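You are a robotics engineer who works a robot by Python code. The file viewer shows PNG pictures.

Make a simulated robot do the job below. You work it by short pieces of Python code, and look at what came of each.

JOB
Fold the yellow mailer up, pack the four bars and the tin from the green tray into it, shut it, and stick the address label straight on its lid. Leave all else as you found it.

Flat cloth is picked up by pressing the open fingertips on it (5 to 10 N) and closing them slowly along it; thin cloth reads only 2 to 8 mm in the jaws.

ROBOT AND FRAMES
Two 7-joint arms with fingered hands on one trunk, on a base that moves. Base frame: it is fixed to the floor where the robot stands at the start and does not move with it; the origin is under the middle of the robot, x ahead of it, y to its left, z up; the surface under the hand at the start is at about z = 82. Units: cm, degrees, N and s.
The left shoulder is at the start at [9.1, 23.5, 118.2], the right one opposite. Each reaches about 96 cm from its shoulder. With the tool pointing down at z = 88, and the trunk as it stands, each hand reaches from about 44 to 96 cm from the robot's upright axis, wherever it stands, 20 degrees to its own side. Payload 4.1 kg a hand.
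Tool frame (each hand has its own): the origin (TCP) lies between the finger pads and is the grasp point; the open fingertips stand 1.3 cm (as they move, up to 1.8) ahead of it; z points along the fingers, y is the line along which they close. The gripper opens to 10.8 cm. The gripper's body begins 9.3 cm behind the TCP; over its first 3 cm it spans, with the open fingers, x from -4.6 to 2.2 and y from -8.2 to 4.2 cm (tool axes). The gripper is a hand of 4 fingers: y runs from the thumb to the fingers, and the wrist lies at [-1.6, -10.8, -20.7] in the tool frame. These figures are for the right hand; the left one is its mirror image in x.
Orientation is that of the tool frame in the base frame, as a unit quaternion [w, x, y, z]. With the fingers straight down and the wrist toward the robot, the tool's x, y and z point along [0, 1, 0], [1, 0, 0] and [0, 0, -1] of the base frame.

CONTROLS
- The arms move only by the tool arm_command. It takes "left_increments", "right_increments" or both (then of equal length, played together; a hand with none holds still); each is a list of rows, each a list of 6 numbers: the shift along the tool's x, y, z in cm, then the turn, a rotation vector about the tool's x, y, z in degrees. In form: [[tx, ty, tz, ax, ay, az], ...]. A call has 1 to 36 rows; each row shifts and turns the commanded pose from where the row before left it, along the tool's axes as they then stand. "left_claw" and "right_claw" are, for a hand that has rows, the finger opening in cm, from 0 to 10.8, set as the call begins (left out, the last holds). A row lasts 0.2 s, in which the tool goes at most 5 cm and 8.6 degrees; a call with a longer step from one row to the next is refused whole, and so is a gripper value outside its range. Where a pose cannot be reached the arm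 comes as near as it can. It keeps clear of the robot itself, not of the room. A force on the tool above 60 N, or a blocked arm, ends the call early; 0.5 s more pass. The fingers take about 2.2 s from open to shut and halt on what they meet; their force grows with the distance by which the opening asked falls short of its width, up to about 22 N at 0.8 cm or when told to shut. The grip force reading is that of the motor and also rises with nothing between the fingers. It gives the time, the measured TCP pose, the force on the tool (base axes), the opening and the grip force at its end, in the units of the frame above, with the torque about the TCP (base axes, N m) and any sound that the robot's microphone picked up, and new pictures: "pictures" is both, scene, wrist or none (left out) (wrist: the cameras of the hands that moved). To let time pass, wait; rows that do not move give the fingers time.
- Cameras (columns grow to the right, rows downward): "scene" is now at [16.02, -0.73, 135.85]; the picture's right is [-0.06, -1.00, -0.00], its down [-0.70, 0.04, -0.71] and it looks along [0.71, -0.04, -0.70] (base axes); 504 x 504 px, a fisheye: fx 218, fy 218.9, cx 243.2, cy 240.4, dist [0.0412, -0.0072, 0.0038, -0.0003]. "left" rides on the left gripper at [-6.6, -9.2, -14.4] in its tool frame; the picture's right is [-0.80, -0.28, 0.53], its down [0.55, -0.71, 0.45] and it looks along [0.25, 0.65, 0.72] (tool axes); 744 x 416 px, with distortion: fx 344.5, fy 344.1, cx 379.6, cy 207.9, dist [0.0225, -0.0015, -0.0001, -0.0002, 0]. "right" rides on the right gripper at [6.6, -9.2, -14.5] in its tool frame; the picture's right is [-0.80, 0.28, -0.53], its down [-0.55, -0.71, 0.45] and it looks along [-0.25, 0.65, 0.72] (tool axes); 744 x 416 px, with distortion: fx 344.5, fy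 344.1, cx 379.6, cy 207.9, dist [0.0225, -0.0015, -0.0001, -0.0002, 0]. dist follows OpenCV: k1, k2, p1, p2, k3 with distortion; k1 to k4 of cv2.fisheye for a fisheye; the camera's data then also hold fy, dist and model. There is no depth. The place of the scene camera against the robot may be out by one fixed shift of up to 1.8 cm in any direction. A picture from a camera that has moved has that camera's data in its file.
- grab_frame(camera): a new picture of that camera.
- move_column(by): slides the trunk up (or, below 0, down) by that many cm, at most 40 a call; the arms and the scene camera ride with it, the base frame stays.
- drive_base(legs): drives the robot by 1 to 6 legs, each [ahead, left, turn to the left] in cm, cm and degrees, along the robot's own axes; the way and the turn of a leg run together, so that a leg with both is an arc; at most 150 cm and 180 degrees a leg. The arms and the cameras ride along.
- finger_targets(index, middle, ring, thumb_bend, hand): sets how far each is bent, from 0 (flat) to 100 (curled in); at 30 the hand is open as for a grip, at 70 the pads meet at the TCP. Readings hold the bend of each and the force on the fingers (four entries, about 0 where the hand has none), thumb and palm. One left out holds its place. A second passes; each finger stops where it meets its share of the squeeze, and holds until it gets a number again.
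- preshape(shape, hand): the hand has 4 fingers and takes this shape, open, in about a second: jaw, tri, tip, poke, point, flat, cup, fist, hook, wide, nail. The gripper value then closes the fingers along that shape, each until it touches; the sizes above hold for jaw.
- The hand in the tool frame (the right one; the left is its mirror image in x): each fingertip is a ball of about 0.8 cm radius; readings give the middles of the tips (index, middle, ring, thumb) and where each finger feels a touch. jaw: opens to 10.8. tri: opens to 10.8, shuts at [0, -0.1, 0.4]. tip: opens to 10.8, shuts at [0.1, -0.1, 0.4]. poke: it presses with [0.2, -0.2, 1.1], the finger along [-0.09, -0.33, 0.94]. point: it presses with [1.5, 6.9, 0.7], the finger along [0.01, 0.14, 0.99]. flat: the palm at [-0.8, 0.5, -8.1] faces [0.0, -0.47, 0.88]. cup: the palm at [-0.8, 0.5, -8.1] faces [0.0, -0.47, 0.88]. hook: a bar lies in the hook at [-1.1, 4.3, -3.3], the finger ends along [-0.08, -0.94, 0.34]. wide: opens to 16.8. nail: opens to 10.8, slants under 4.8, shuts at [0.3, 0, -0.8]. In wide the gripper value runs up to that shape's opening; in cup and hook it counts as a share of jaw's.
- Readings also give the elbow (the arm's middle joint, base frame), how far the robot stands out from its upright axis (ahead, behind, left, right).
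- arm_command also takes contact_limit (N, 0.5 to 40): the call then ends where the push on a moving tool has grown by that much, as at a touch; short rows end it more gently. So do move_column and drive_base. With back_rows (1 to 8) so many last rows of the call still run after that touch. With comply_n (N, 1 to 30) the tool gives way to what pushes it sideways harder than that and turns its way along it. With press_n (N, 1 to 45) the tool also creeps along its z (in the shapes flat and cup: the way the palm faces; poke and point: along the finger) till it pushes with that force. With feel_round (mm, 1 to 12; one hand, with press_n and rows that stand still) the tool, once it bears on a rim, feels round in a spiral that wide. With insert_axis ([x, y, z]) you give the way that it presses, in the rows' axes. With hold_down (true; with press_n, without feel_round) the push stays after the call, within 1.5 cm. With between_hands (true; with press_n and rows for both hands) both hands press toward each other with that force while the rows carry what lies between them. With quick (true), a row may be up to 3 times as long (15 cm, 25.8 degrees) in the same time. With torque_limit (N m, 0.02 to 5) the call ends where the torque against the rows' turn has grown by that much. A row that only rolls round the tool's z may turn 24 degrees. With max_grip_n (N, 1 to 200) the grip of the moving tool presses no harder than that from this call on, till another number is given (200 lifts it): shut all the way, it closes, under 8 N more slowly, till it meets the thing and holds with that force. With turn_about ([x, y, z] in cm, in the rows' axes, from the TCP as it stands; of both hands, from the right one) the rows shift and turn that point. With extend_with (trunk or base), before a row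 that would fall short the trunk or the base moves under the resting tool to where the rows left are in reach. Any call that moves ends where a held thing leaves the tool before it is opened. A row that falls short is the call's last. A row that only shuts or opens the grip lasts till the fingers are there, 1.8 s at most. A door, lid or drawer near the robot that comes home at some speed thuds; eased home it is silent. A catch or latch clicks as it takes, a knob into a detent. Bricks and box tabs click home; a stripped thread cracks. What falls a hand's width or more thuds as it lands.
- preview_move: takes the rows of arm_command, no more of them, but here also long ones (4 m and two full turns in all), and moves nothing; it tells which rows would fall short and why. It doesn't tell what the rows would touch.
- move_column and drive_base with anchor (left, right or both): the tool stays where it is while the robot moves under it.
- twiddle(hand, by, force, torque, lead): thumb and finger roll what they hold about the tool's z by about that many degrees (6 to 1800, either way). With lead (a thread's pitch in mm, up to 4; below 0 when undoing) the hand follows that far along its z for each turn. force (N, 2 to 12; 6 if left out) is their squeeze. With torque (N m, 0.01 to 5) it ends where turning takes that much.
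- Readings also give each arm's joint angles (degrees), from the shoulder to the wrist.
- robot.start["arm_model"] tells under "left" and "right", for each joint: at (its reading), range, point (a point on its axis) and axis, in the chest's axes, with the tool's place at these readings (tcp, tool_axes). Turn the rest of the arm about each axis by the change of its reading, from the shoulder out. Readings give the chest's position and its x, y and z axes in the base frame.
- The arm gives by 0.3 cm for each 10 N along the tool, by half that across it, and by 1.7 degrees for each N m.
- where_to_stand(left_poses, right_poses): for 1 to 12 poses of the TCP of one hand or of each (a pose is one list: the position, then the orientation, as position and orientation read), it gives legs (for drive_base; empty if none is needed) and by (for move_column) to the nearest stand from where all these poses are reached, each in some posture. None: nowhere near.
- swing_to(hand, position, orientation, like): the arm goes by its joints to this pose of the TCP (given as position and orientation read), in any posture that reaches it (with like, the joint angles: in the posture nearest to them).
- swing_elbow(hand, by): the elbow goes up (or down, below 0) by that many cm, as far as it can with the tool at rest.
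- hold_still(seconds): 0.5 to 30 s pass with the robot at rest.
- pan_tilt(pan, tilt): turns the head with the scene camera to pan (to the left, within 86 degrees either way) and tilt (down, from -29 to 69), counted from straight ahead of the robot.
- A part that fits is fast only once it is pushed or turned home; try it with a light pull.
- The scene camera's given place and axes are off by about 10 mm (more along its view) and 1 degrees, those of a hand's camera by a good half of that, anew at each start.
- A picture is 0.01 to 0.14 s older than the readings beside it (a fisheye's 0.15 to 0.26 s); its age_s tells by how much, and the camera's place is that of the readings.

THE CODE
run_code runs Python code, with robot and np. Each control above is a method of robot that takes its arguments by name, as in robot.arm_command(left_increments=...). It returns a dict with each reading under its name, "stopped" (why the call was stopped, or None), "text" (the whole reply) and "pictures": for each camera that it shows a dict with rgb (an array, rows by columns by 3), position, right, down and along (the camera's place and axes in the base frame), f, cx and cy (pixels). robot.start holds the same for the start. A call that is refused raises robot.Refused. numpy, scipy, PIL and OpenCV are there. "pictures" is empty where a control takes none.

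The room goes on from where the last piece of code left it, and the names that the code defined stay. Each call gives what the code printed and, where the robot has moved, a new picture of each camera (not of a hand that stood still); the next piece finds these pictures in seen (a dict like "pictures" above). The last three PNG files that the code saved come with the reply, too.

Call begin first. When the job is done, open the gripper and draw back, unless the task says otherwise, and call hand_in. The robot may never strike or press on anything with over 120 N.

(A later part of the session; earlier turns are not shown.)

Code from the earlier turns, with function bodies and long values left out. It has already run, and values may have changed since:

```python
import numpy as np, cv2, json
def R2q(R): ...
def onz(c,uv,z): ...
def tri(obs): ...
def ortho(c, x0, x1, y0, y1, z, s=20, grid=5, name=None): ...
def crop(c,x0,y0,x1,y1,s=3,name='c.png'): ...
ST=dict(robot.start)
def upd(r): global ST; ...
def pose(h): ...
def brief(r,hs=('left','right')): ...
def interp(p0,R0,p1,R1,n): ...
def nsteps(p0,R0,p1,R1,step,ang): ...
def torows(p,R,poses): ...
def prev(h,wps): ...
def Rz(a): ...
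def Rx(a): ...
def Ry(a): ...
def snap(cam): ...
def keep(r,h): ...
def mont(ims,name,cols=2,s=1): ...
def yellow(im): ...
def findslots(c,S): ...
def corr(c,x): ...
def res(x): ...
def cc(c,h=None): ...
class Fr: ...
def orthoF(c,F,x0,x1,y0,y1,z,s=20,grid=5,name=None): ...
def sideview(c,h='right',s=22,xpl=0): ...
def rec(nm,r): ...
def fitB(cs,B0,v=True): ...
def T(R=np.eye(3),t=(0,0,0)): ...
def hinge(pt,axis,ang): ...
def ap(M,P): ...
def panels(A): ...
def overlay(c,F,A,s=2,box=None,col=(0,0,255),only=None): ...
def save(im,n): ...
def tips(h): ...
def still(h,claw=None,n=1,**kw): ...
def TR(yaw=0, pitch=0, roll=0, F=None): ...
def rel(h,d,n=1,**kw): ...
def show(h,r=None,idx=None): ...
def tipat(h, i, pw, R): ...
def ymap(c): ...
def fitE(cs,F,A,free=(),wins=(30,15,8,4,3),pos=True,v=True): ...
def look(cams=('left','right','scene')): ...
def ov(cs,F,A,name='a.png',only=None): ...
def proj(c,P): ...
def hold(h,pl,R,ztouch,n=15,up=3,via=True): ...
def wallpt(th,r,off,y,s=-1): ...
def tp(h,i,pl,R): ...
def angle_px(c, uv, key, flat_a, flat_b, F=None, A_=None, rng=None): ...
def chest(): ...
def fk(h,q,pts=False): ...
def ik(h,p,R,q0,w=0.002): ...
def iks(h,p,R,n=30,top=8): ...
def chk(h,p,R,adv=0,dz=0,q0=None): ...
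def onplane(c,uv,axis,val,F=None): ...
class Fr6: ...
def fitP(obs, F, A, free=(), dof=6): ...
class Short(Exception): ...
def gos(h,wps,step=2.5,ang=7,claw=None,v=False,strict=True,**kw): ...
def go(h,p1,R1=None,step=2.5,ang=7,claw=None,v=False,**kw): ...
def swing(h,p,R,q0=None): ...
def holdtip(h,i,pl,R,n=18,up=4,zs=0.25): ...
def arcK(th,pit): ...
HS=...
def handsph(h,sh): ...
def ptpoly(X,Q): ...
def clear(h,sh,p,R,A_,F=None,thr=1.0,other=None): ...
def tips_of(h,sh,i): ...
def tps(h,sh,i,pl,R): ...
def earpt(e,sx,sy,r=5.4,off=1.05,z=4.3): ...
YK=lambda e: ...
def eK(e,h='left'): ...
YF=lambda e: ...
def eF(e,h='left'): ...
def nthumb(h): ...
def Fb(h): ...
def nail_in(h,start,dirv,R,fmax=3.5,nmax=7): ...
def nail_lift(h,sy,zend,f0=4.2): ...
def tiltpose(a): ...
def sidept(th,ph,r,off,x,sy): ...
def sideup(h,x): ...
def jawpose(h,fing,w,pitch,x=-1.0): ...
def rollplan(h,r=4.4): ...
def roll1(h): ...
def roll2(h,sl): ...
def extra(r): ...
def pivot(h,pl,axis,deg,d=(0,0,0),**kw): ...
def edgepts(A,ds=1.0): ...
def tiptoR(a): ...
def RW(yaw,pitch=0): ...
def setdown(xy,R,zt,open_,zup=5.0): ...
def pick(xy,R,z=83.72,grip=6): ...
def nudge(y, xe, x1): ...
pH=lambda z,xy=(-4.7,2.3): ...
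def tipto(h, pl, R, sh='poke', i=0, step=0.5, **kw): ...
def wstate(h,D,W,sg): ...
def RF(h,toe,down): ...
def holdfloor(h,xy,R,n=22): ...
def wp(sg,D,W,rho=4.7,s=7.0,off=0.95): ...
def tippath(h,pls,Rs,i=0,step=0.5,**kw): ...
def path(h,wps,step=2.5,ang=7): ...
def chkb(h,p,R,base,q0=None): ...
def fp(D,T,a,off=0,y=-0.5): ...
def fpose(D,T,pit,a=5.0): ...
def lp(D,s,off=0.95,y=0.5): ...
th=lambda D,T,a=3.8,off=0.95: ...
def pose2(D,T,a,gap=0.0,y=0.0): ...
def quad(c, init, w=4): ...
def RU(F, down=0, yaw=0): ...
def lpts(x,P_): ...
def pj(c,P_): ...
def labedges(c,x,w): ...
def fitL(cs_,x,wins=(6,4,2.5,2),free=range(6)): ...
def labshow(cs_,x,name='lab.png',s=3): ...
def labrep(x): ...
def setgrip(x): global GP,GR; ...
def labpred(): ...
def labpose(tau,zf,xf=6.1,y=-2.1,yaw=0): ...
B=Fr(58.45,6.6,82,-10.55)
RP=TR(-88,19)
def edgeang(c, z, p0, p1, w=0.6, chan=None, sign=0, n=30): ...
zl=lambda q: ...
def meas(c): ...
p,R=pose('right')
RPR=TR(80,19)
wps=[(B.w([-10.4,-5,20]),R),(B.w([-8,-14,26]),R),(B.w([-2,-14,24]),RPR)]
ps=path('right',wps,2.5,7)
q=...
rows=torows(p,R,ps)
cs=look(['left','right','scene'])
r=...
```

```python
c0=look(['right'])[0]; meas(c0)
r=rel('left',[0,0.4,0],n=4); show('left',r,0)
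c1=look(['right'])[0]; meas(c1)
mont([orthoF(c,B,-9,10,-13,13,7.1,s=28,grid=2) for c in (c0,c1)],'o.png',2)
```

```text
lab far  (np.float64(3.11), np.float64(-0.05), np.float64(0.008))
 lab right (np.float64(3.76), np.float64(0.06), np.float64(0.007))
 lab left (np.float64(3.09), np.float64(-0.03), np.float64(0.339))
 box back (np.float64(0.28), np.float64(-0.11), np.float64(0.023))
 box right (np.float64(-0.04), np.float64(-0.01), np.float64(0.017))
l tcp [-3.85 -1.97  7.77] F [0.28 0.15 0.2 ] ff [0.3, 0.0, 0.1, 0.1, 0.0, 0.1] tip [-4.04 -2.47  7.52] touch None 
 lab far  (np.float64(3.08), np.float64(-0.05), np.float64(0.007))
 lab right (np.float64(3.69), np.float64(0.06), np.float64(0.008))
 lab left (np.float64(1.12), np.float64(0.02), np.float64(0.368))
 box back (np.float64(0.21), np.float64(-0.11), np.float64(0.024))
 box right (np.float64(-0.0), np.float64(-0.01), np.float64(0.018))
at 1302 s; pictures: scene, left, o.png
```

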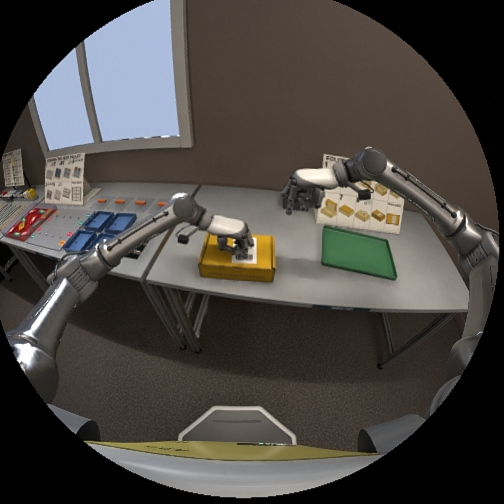

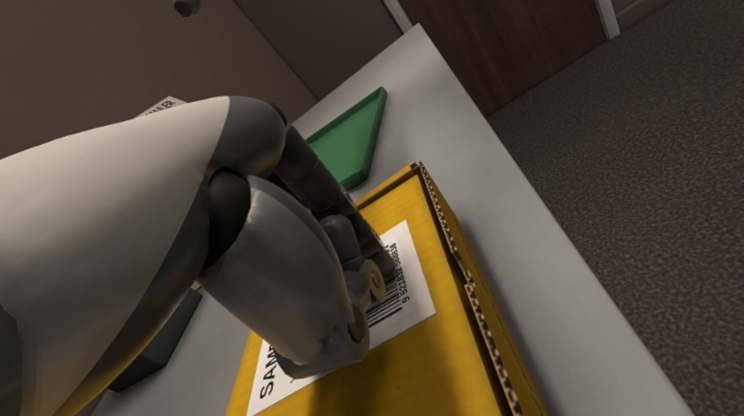

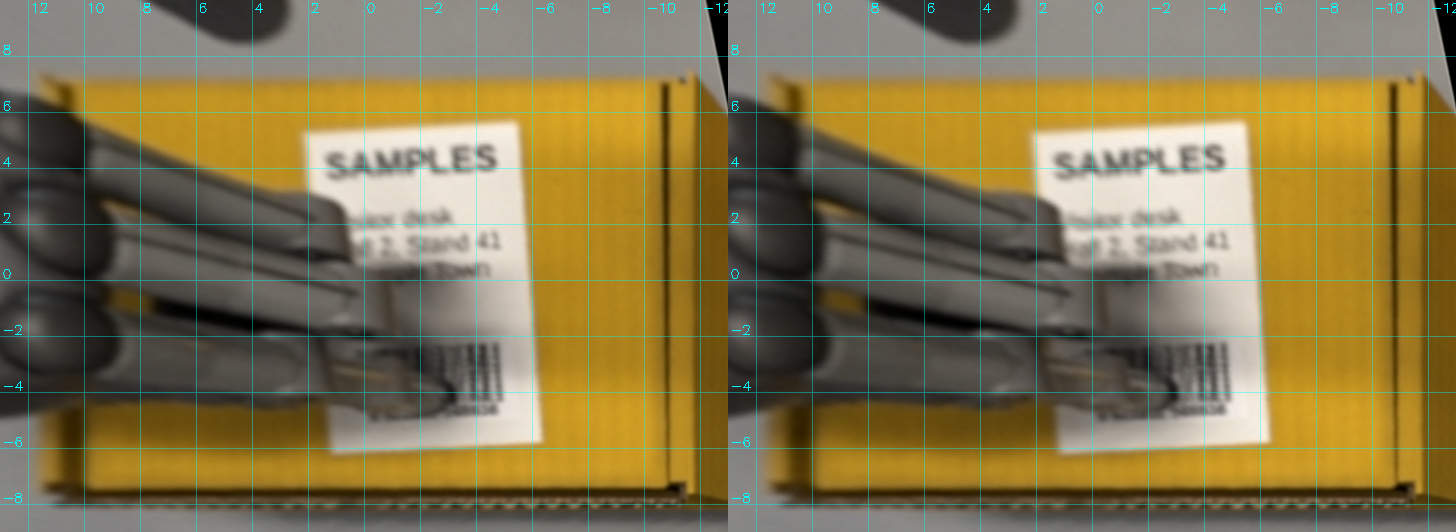

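```python
for k in range(6):
    d=[0,0.15,-0.05 if ST['left_finger forces'][0]<0.9 else 0]
    r=rel('left',d,n=1); show('left',r,0)
c1=look(['right'])[0]; meas(c1)
mont([orthoF(c,B,-9,10,-13,13,7.1,s=28,grid=2) for c in (c0,c1)],'o.png',2)
```

```text
l tcp [-3.88 -1.76  7.75] F [ 0.56 -0.3   1.6 ] ff [1.2, 0.0, 0.1, 0.1, 0.2, 0.0] tip [-4.11 -2.01  7.47] touch [[-4.46, -2.48, 6.77], None, None, None] 
l tcp [-3.88 -1.75  7.77] F [ 0.13 -0.69  1.2 ] ff [1.5, 0.0, 0.1, 0.1, 0.0, 0.0] tip [-4.03 -2.    7.51] touch [[-4.27, -2.42, 6.73], None, None, None] 
l tcp [-3.72 -1.48  7.7 ] F [ 0.98 -0.33  2.8 ] ff [2.4, 0.1, 0.0, 0.0, 0.0, 0.0] tip [-3.91 -1.65  7.45] touch [[-4.19, -2.27, 6.67], None, None, None] 
l tcp [-3.78 -1.43  7.77] F [ 0.61 -1.62  1.8 ] ff [1.9, 0.1, 0.0, 0.1, 0.0, 0.0] tip [-3.93 -1.64  7.48] touch [[-4.12, -1.99, 6.76], None, None, None] 
l tcp [-3.9  -1.23  7.85] F [-0.59 -1.23  1.2 ] ff [0.8, 0.0, 0.0, 0.1, 0.0, 0.0] tip [-4.05 -1.44  7.56] touch [[-4.17, -1.52, 6.94], None, None, None] 
l tcp [-3.82 -1.02  7.71] F [ 0.11 -0.59 -0.2 ] ff [0.4, 0.0, 0.0, 0.0, 0.1, 0.1] tip [-4.27 -1.08  7.36] touch [[-4.05, -1.11, 6.71], None, None, None] 
 lab far  (np.float64(3.07), np.float64(-0.05), np.float64(0.008))
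 lab right (np.float64(3.62), np.float64(0.06), np.float64(0.009))
 lab left (np.float64(5.05), np.float64(0.11), np.float64(0.272))
 box back (np.float64(0.18), np.float64(-0.11), np.float64(0.018))
 box right (np.float64(-0.01), np.float64(-0.0), np.float64(0.018))
at 1305 s; pictures: scene, left, o.png
```

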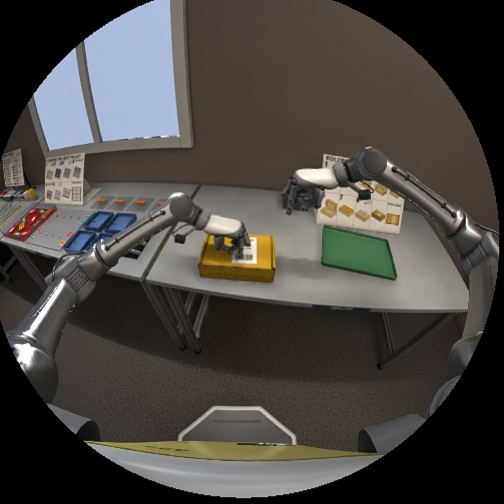

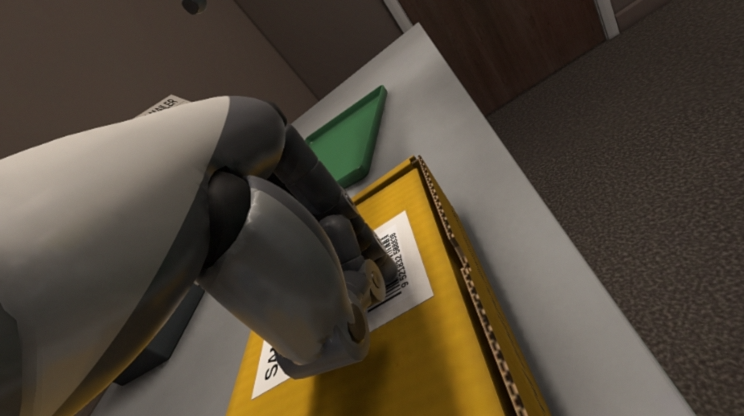

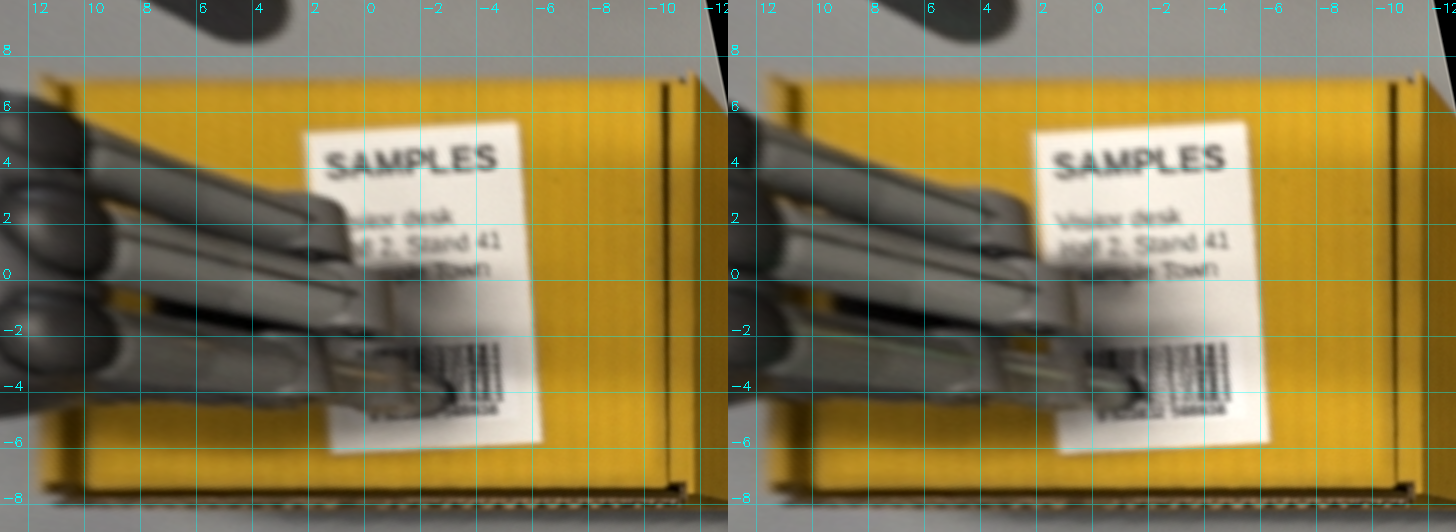

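```python
def pressat(x,y,Fn=6,hold=0.8,v=True):
    p=B.l(tips('left'))[0]
    if p[2]<8.4: rel('left',[0,0,8.8-p[2]],n=2)
    tipto('left',[x,y,8.8],RP,step=1.2)
    tipto('left',[x,y,7.75+0.025*x+0.15],RP,step=0.4)
    for k in range(16):
        f=ST['left_finger forces'][0]
        if f>=Fn or B.l(tips('left'))[0][2]<6.9: break
        r=rel('left',[0,0,-0.2 if f<Fn-3 else -0.1],n=1); extra(r)
        if v: show('left',r,0)
    r=upd(robot.hold_still(seconds=hold)); extra(r)
    print('pressed',np.round(B.l(tips('left'))[0],2),'ff',ST['left_finger forces'][:4],'mean',np.round(np.array(r['left_mean force'])@B.R,1))
pressat(-0.2,-2.2,6)
c1=look(['right'])[0]; meas(c1)
orthoF(c1,B,-9,10,-13,13,7.1,s=32,grid=2,name='o.png')
```

```text
l tcp [-0.06 -2.14  8.06] F [0.12 0.43 0.6 ] ff [0.1, 0.1, 0.0, 0.0, 0.1, 0.1] tip [-0.22 -2.21  7.75] touch None 
l tcp [-0.04 -2.15  7.86] F [0.92 1.09 1.4 ] ff [1.5, 0.0, 0.1, 0.0, 0.1, 0.0] tip [-0.19 -2.22  7.55] touch [[-0.37, -2.6, 6.87], None, None, None] 
l tcp [-0.07 -2.14  7.83] F [-0.23 -0.96  3.7 ] ff [4.0, 0.1, 0.0, 0.1, 0.0, 0.1] tip [-0.3  -2.14  7.55] touch [[-0.63, -2.65, 6.92], None, None, None] 
l tcp [-0.09 -2.2   7.91] F [-0.76  1.89  7.4 ] ff [6.5, 0.0, 0.1, 0.0, 0.0, 0.1] tip [-0.29 -2.3   7.59] touch [[-0.56, -2.95, 6.92], None, None, None] 
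pressed [-0.29 -2.3   7.59] ff [6.5, 0.0, 0.0, 0.0] mean [-0.6  1.9  6.7]
 lab far  (np.float64(1.95), np.float64(-0.19), np.float64(0.034))
 lab right (np.float64(3.62), np.float64(-0.02), np.float64(0.01))
 lab left (np.float64(-0.76), np.float64(0.04), np.float64(0.235))
 box back (np.float64(-0.23), np.float64(-0.25), np.float64(0.027))
 box right (np.float64(-0.08), np.float64(-0.09), np.float64(0.016))
at 1311 s; pictures: scene, left, o.png
```

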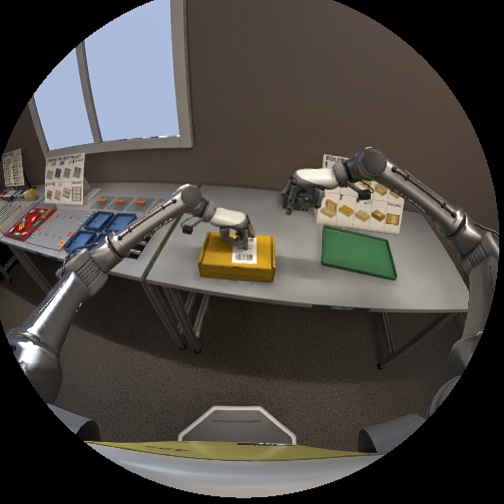

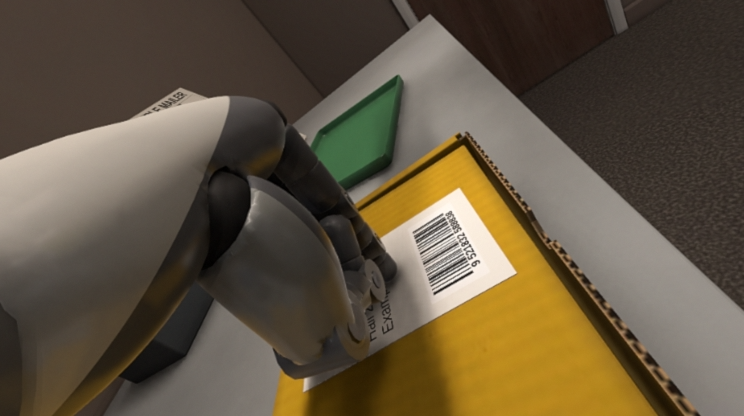

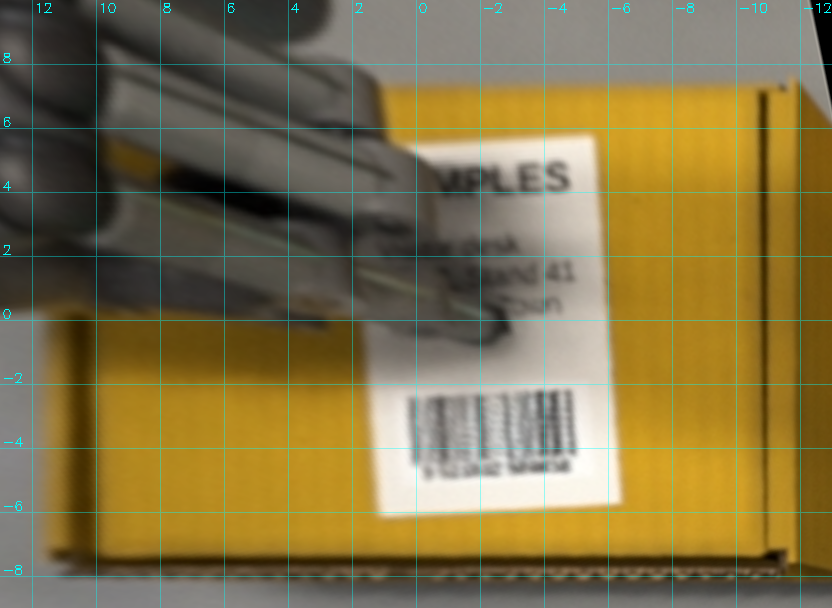

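```python
for x,y in [(4.4,1.1),(4.7,-4.3),(0.0,-4.6),(-4.5,-4.8),(-4.8,0.6),(-0.2,0.9)]:
    pressat(x,y,6,v=False)
r=rel('left',[0,0,1.5],n=3); extra(r)
c1=look(['right'])[0]; meas(c1)
orthoF(c1,B,-9,10,-13,13,7.1,s=32,grid=2,name='o.png')
```

```text
pressed [4.24 1.13 7.81] ff [8.7, 0.0, 0.0, 0.1] mean [0.1 0.5 8.5]
pressed [ 4.54 -4.4   7.6 ] ff [3.9, 0.0, 0.0, 0.1] mean [-0.8  0.6  5.7]
pressed [-0.19 -4.68  7.72] ff [8.2, 0.1, 0.0, 0.0] mean [-1.   1.1  8.7]
pressed [-4.22 -4.6   7.4 ] ff [6.3, 0.0, 0.0, 0.0] mean [ 0.6 -1.5  6.4]
pressed [-4.77  0.52  7.41] ff [7.4, 0.1, 0.1, 0.0] mean [-1.   2.1  6.9]
pressed [-0.15  0.71  7.52] ff [8.8, 0.1, 0.0, 0.1] mean [-2.3  1.3  8.9]
 lab far  (np.float64(3.02), np.float64(-0.16), np.float64(0.007))
 lab right (np.float64(3.58), np.float64(-0.01), np.float64(0.008))
 lab left (np.float64(3.66), np.float64(0.2), np.float64(0.014))
 box back (np.float64(0.32), np.float64(-0.23), np.float64(0.02))
 box right (np.float64(-0.08), np.float64(-0.1), np.float64(0.018))
at 1349 s; pictures: scene, left, o.png
```

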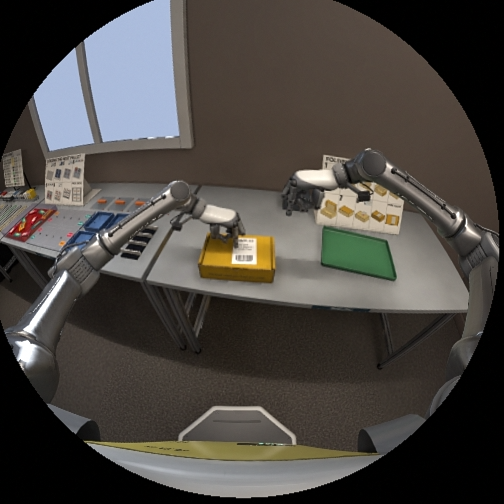

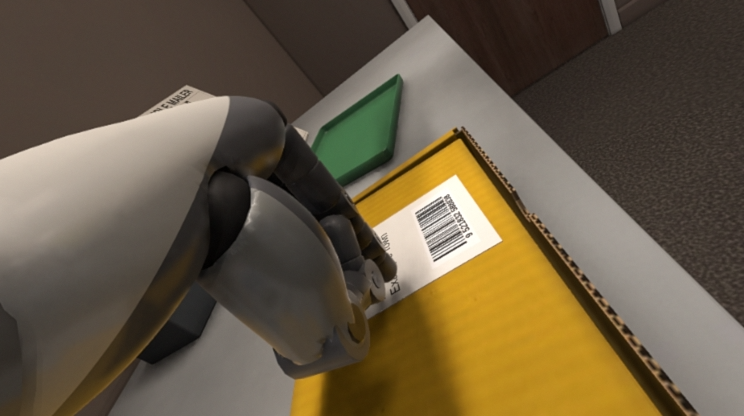

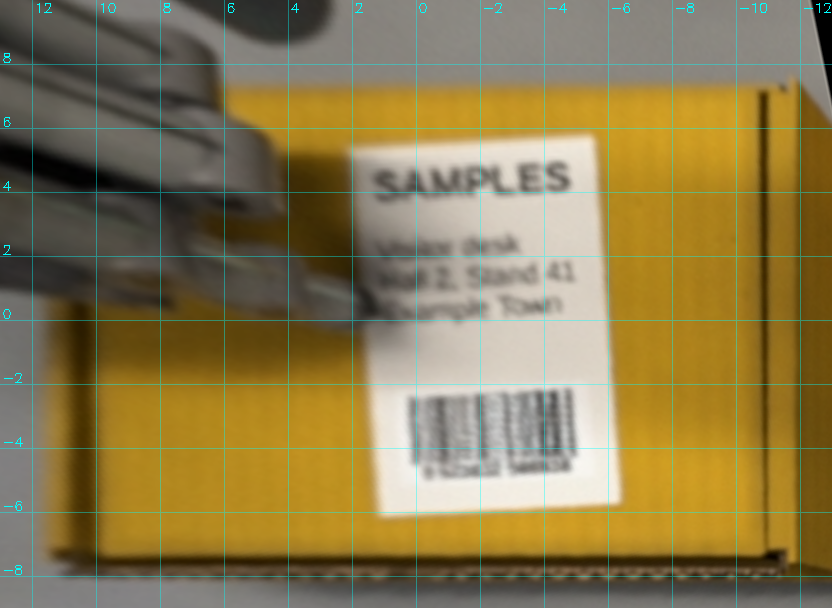

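```python
pressat(0.0,-1.9,10,hold=1.5,v=False)
# ease to ~3 N and tug away from the robot
for k in range(8):
    if ST['left_finger forces'][0]<4.5: break
    rel('left',[0,0,0.07],n=1)
c0=look(['right'])[0]; meas(c0)
for k in range(6):
    f=ST['left_finger forces'][0]
    r=rel('left',[0.2,0,-0.05 if f<2.5 else (0.05 if f>6 else 0)],n=1); show('left',r,0)
r=rel('left',[0,0,2.0],n=4); extra(r)
c1=look(['right'])[0]; meas(c1)
mont([orthoF(c,B,-9,10,-13,13,7.1,s=28,grid=2) for c in (c0,c1)],'o.png',2)
```

```text
pressed [-0.09 -1.73  7.59] ff [11.0, 0.0, 0.0, 0.1] mean [-1.4 -0.  10.6]
 lab far  (np.float64(1.7), np.float64(-0.2), np.float64(0.041))
 lab right (np.float64(3.55), np.float64(-0.02), np.float64(0.006))
 lab left (np.float64(0.18), np.float64(0.06), np.float64(0.251))
 box back (np.float64(0.05), np.float64(-0.24), np.float64(0.019))
 box right (np.float64(-0.11), np.float64(-0.1), np.float64(0.018))
l tcp [ 0.35 -1.45  7.87] F [-0.11 -1.04  2.  ] ff [2.8, 0.0, 0.0, 0.0, 0.0, 0.0] tip [ 0.06 -1.55  7.61] touch [[-0.09, -2.08, 6.92], None, None, None] 
l tcp [ 0.57 -1.48  7.93] F [-0.95 -0.38  3.8 ] ff [4.1, 0.1, 0.0, 0.0, 0.0, 0.0] tip [ 0.22 -1.47  7.64] touch [[0.08, -1.87, 7.03], None, None, None] 
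l tcp [ 0.69 -1.45  7.87] F [-1.07  0.82  4.8 ] ff [5.1, 0.0, 0.0, 0.0, 0.0, 0.0] tip [ 0.34 -1.44  7.58] touch [[0.18, -2.08, 6.91], None, None, None] 
l tcp [ 0.91 -1.38  7.9 ] F [-1.01  2.15  5.2 ] ff [4.9, 0.1, 0.1, 0.1, 0.1, 0.1] tip [ 0.7  -1.61  7.54] touch [[0.44, -2.2, 6.86], None, None, None] 
l tcp [ 1.08 -1.49  7.99] F [-1.5   0.43  4.4 ] ff [5.2, 0.1, 0.0, 0.0, 0.0, 0.0] tip [ 0.82 -1.88  7.76] touch [[0.65, -2.47, 7.12], None, None, None] 
l tcp [ 1.39 -1.54  7.84] F [-0.54  0.71  3.6 ] ff [2.8, 0.0, 0.0, 0.0, 0.0, 0.0] tip [ 1.24 -1.88  7.53] touch [[1.02, -2.42, 6.87], None, None, None] 
 lab far  (np.float64(3.04), np.float64(-0.17), np.float64(0.01))
 lab right (np.float64(3.56), np.float64(-0.01), np.float64(0.012))
 lab left (np.float64(2.58), np.float64(0.16), np.float64(0.068))
 box back (np.float64(0.11), np.float64(-0.25), np.float64(0.029))
 box right (np.float64(-0.11), np.float64(-0.09), np.float64(0.017))
at 1361 s; pictures: scene, left, o.png
```

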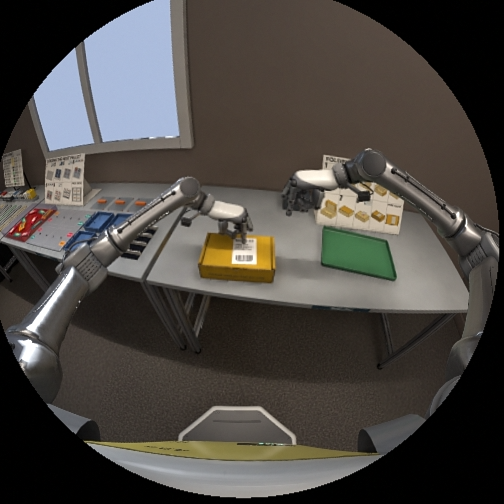

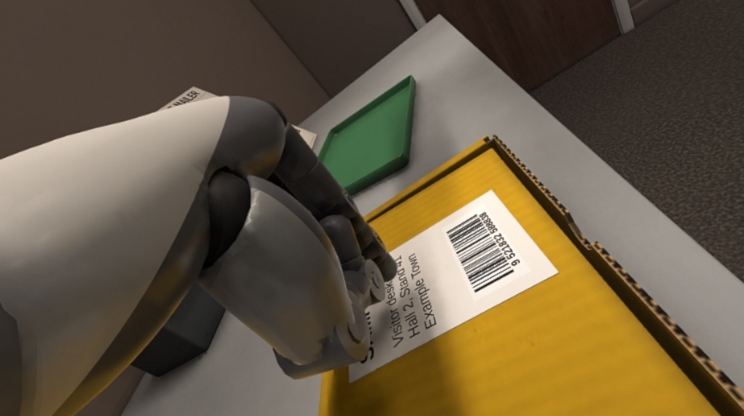

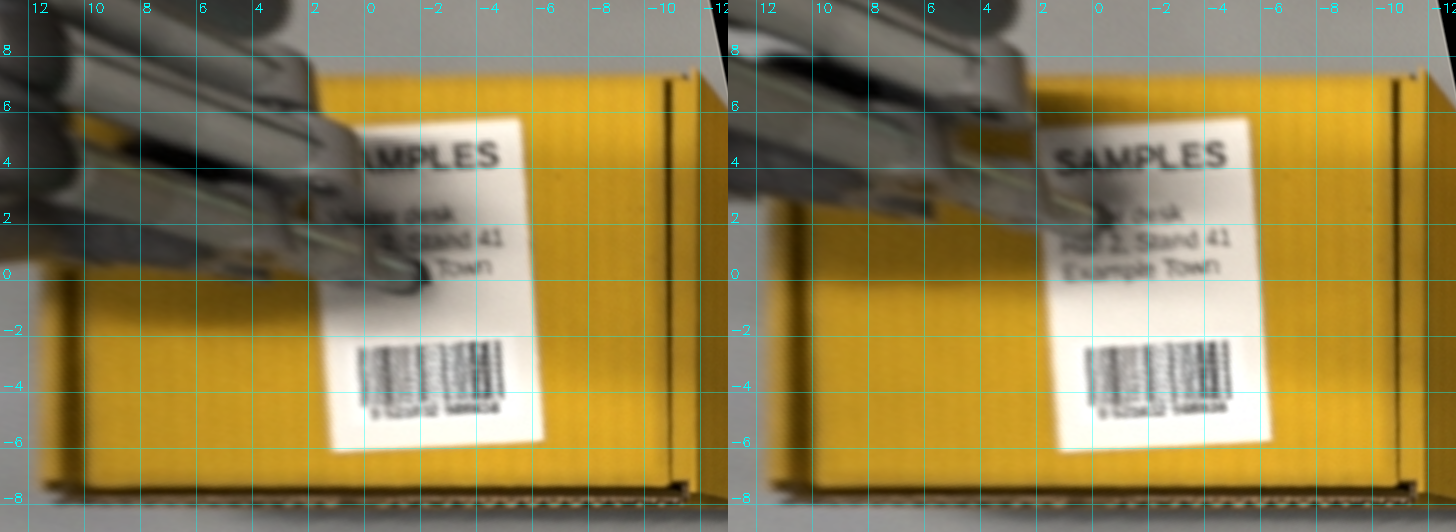

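```python
import os,glob
print(os.getcwd(), sorted(glob.glob('*.png'),key=os.path.getmtime))
p,R=pose('left')
r=go('left',B.w([0,6,22]),R,step=2.5); show('left',r,0)
cs=look(['left','right','scene'])
mont([orthoF(c,B,-9,10,-13,13,7.0,s=28,grid=2) for c in cs[:2]],'o.png',2)
for c in cs[:2]: meas(c)
```

```text
/workdir/runs/start0 ['c.png', 'b.png', 'o2.png', 'a1.png', 'g.png', 'a.png', 'lab.png', 's.png', 'r.png', 'l.png', 'ol.png', 'o.png']
l tcp [ 0.13  6.06 22.26] F [-0.09  0.49 -0.4 ] ff [0.1, 0.0, 0.0, 0.0, 0.0, 0.0] tip [-0.15  5.8  21.92] touch None 
 lab far  (np.float64(3.04), np.float64(-0.06), np.float64(0.007))
 lab right (np.float64(2.1), np.float64(0.16), np.float64(0.009))
 lab left (np.float64(2.37), np.float64(0.33), np.float64(0.007))
 box back (np.float64(-0.08), np.float64(-0.22), np.float64(0.016))
 box right (np.float64(-0.36), np.float64(0.13), np.float64(0.046))
 lab far  (np.float64(3.13), np.float64(-0.17), np.float64(0.008))
 lab right (np.float64(3.56), np.float64(-0.02), np.float64(0.008))
 lab left (np.float64(3.69), np.float64(0.19), np.float64(0.01))
 box back (np.float64(0.3), np.float64(-0.24), np.float64(0.021))
 box right (np.float64(-0.12), np.float64(-0.11), np.float64(0.016))
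at 1363 s; pictures: scene, left, o.png
```

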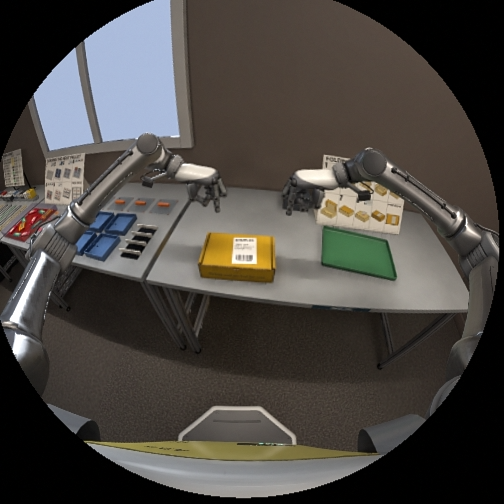

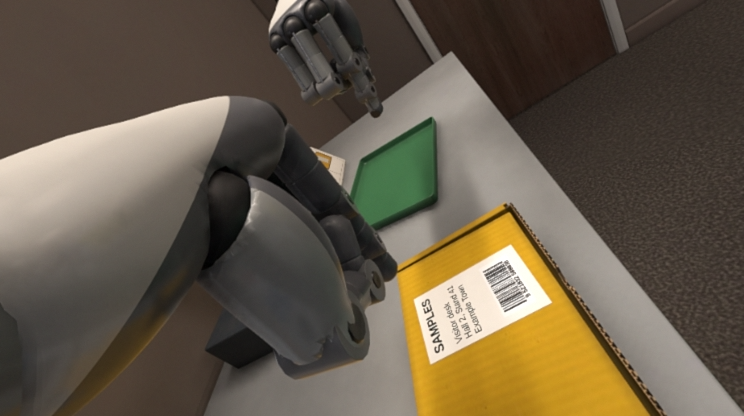

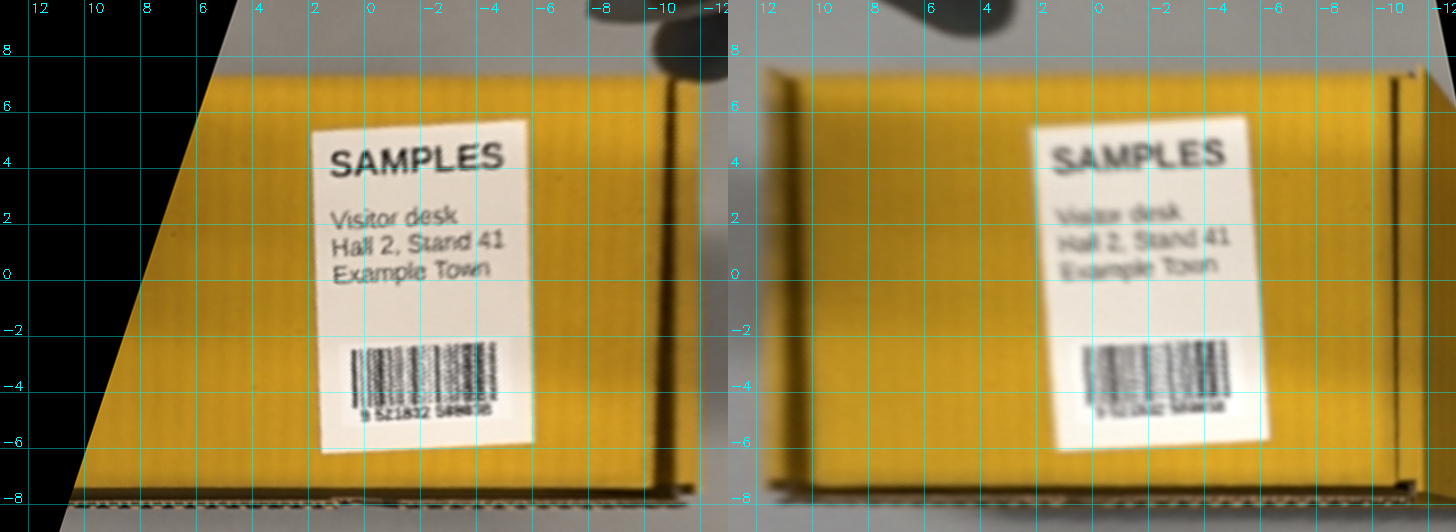

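View /workdir/runs/start0/g.png

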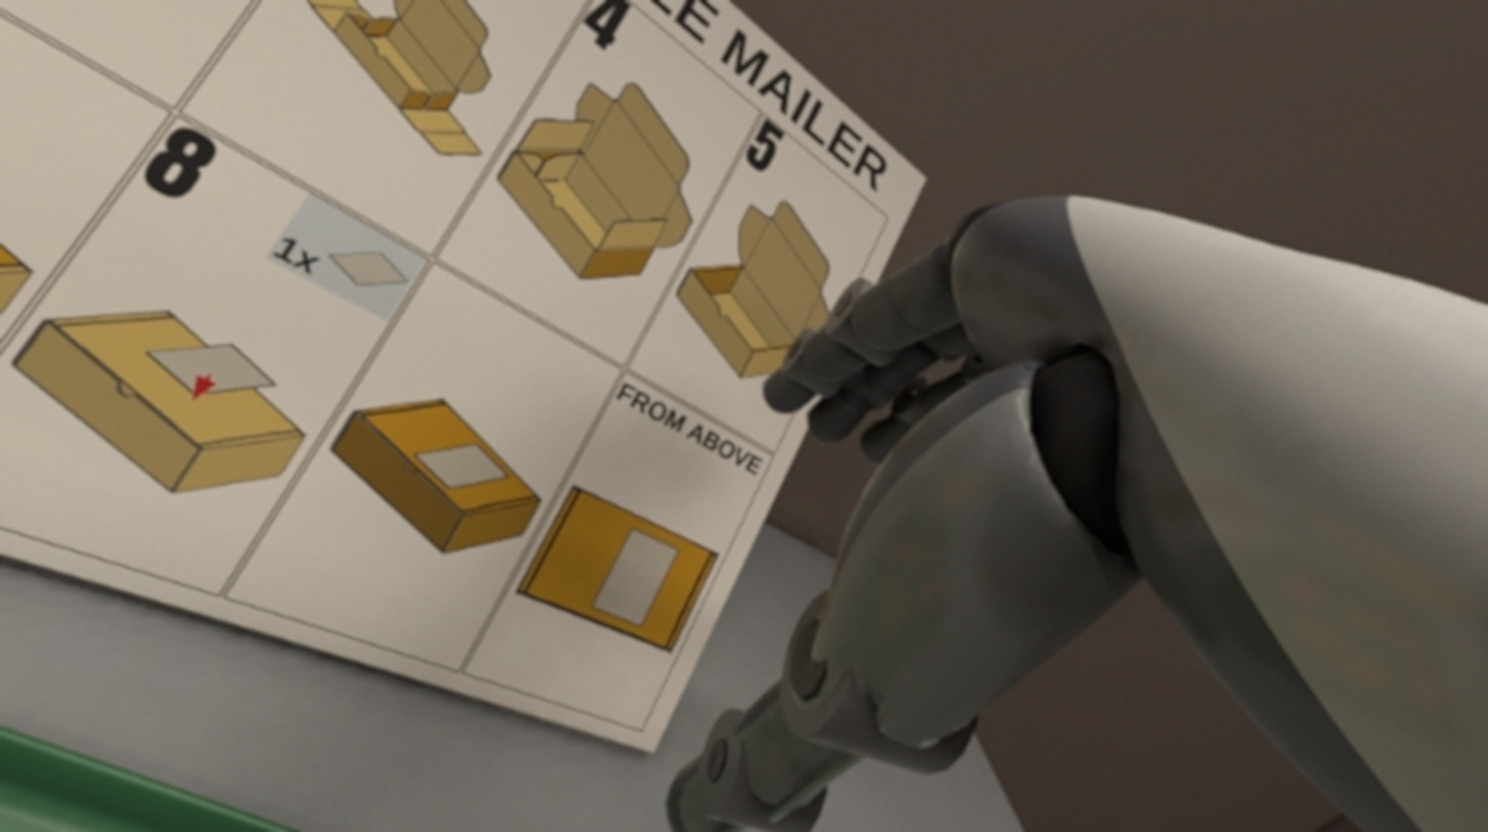

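```python
pl,Rl=pose('left'); pr,Rr=pose('right')
tl=B.w([-10,16,28]); tr=B.w([-8,-20,28])
print(chk('left',tl,Rl)); print(chk('right',tr,Rr))
r=go('left',tl,Rl,step=2.5); extra(r)
r=go('right',tr,Rr,step=2.5); extra(r)
for h in ('left','right'):
    r=upd(robot.preshape(shape='jaw',hand=h)); extra(r)
r=upd(robot.hold_still(seconds=10)); extra(r)
print(r['left_opening'],r['right_opening'],B.l(pose('left')[0]),B.l(pose('right')[0]))
cs=look(['left','right','scene'])
s0=robot.start['pictures']['scene']['rgb']
mont([s0,cs[2]['rgb']],'s.png',2,s=1.5)
```

```text
e=0.0 m=36 q=[ 57  61 -26 108 122 -74 -35] elbow=[ 32  62 113] wrist=[ 56  41 126]
e=0.0 m=25 q=[ 58  80 -38 119 123 -52 -28] elbow=[ 14 -46 120] wrist=[ 43 -28 126]
10.44 10.55 [-10.08  16.14  27.88] [ -8.05 -19.97  27.92]
at 1378 s; pictures: scene, right, left, s.png
```

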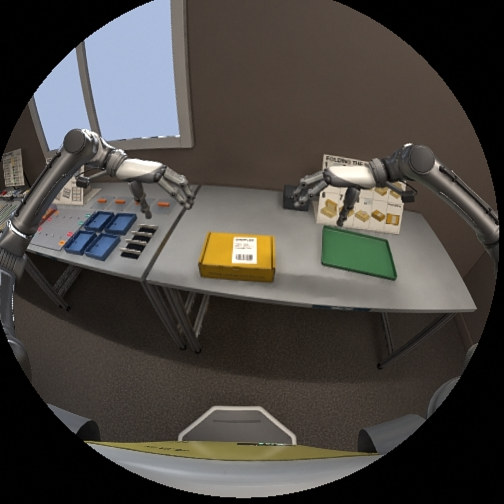

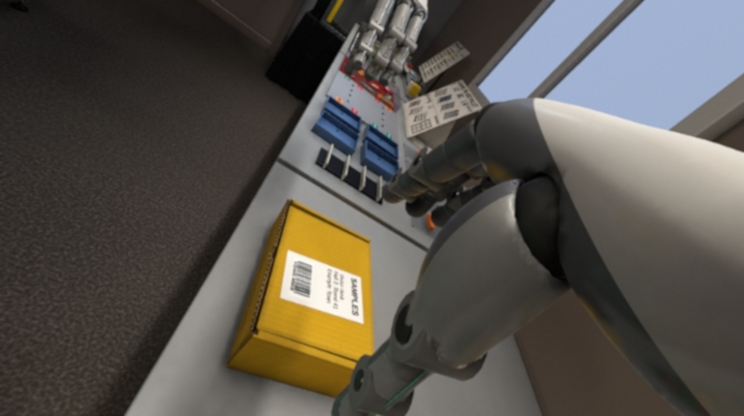

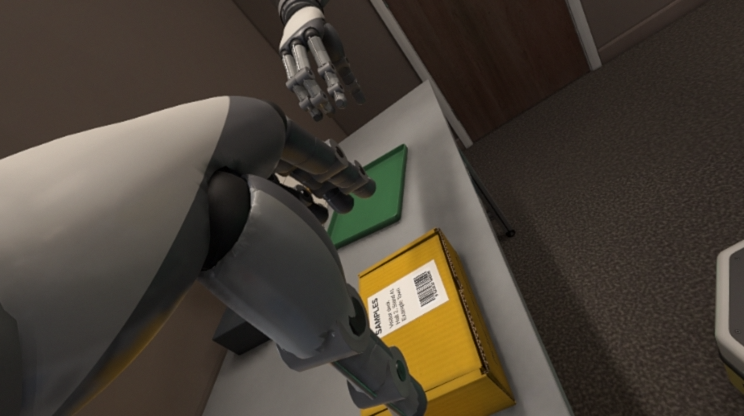

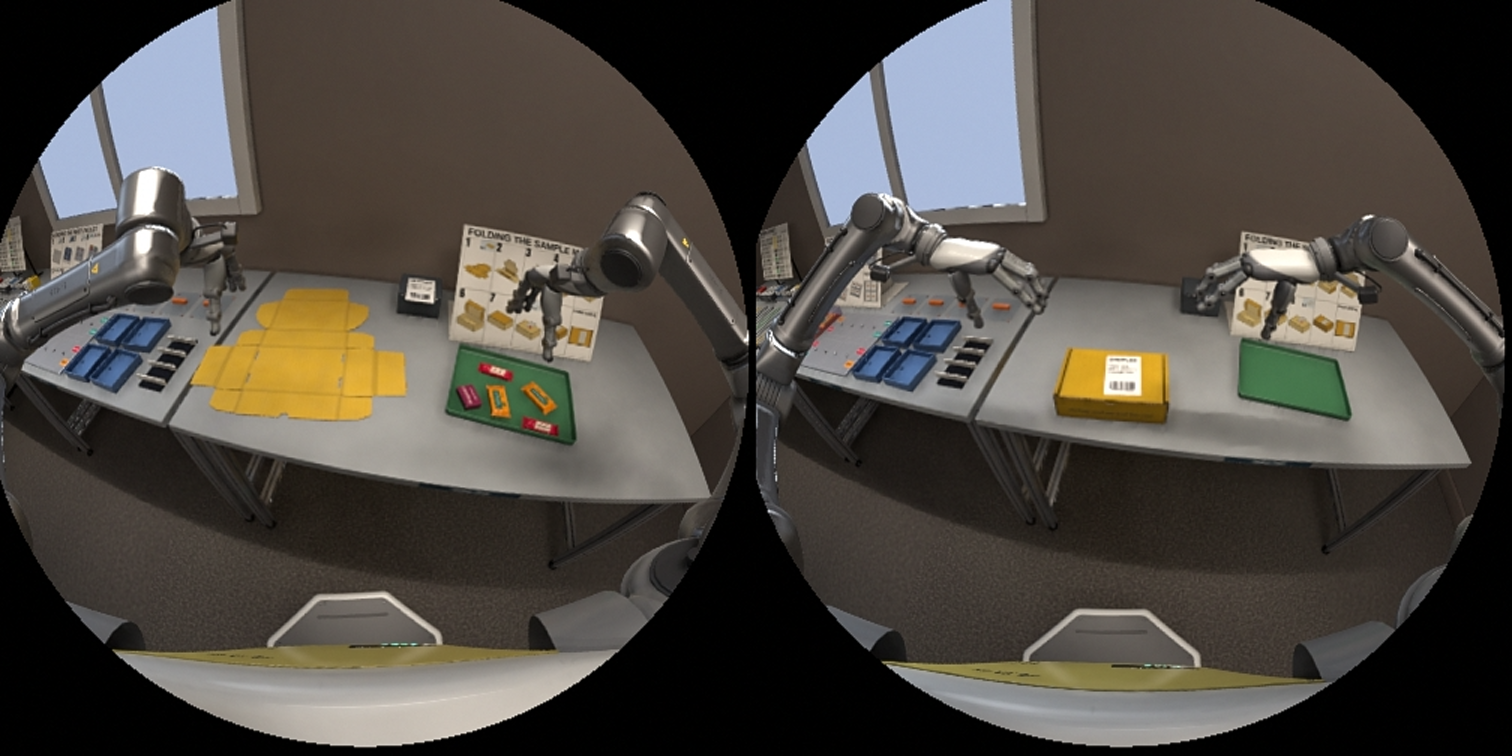

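Request:
hand_in()

```text
Handed in.
```

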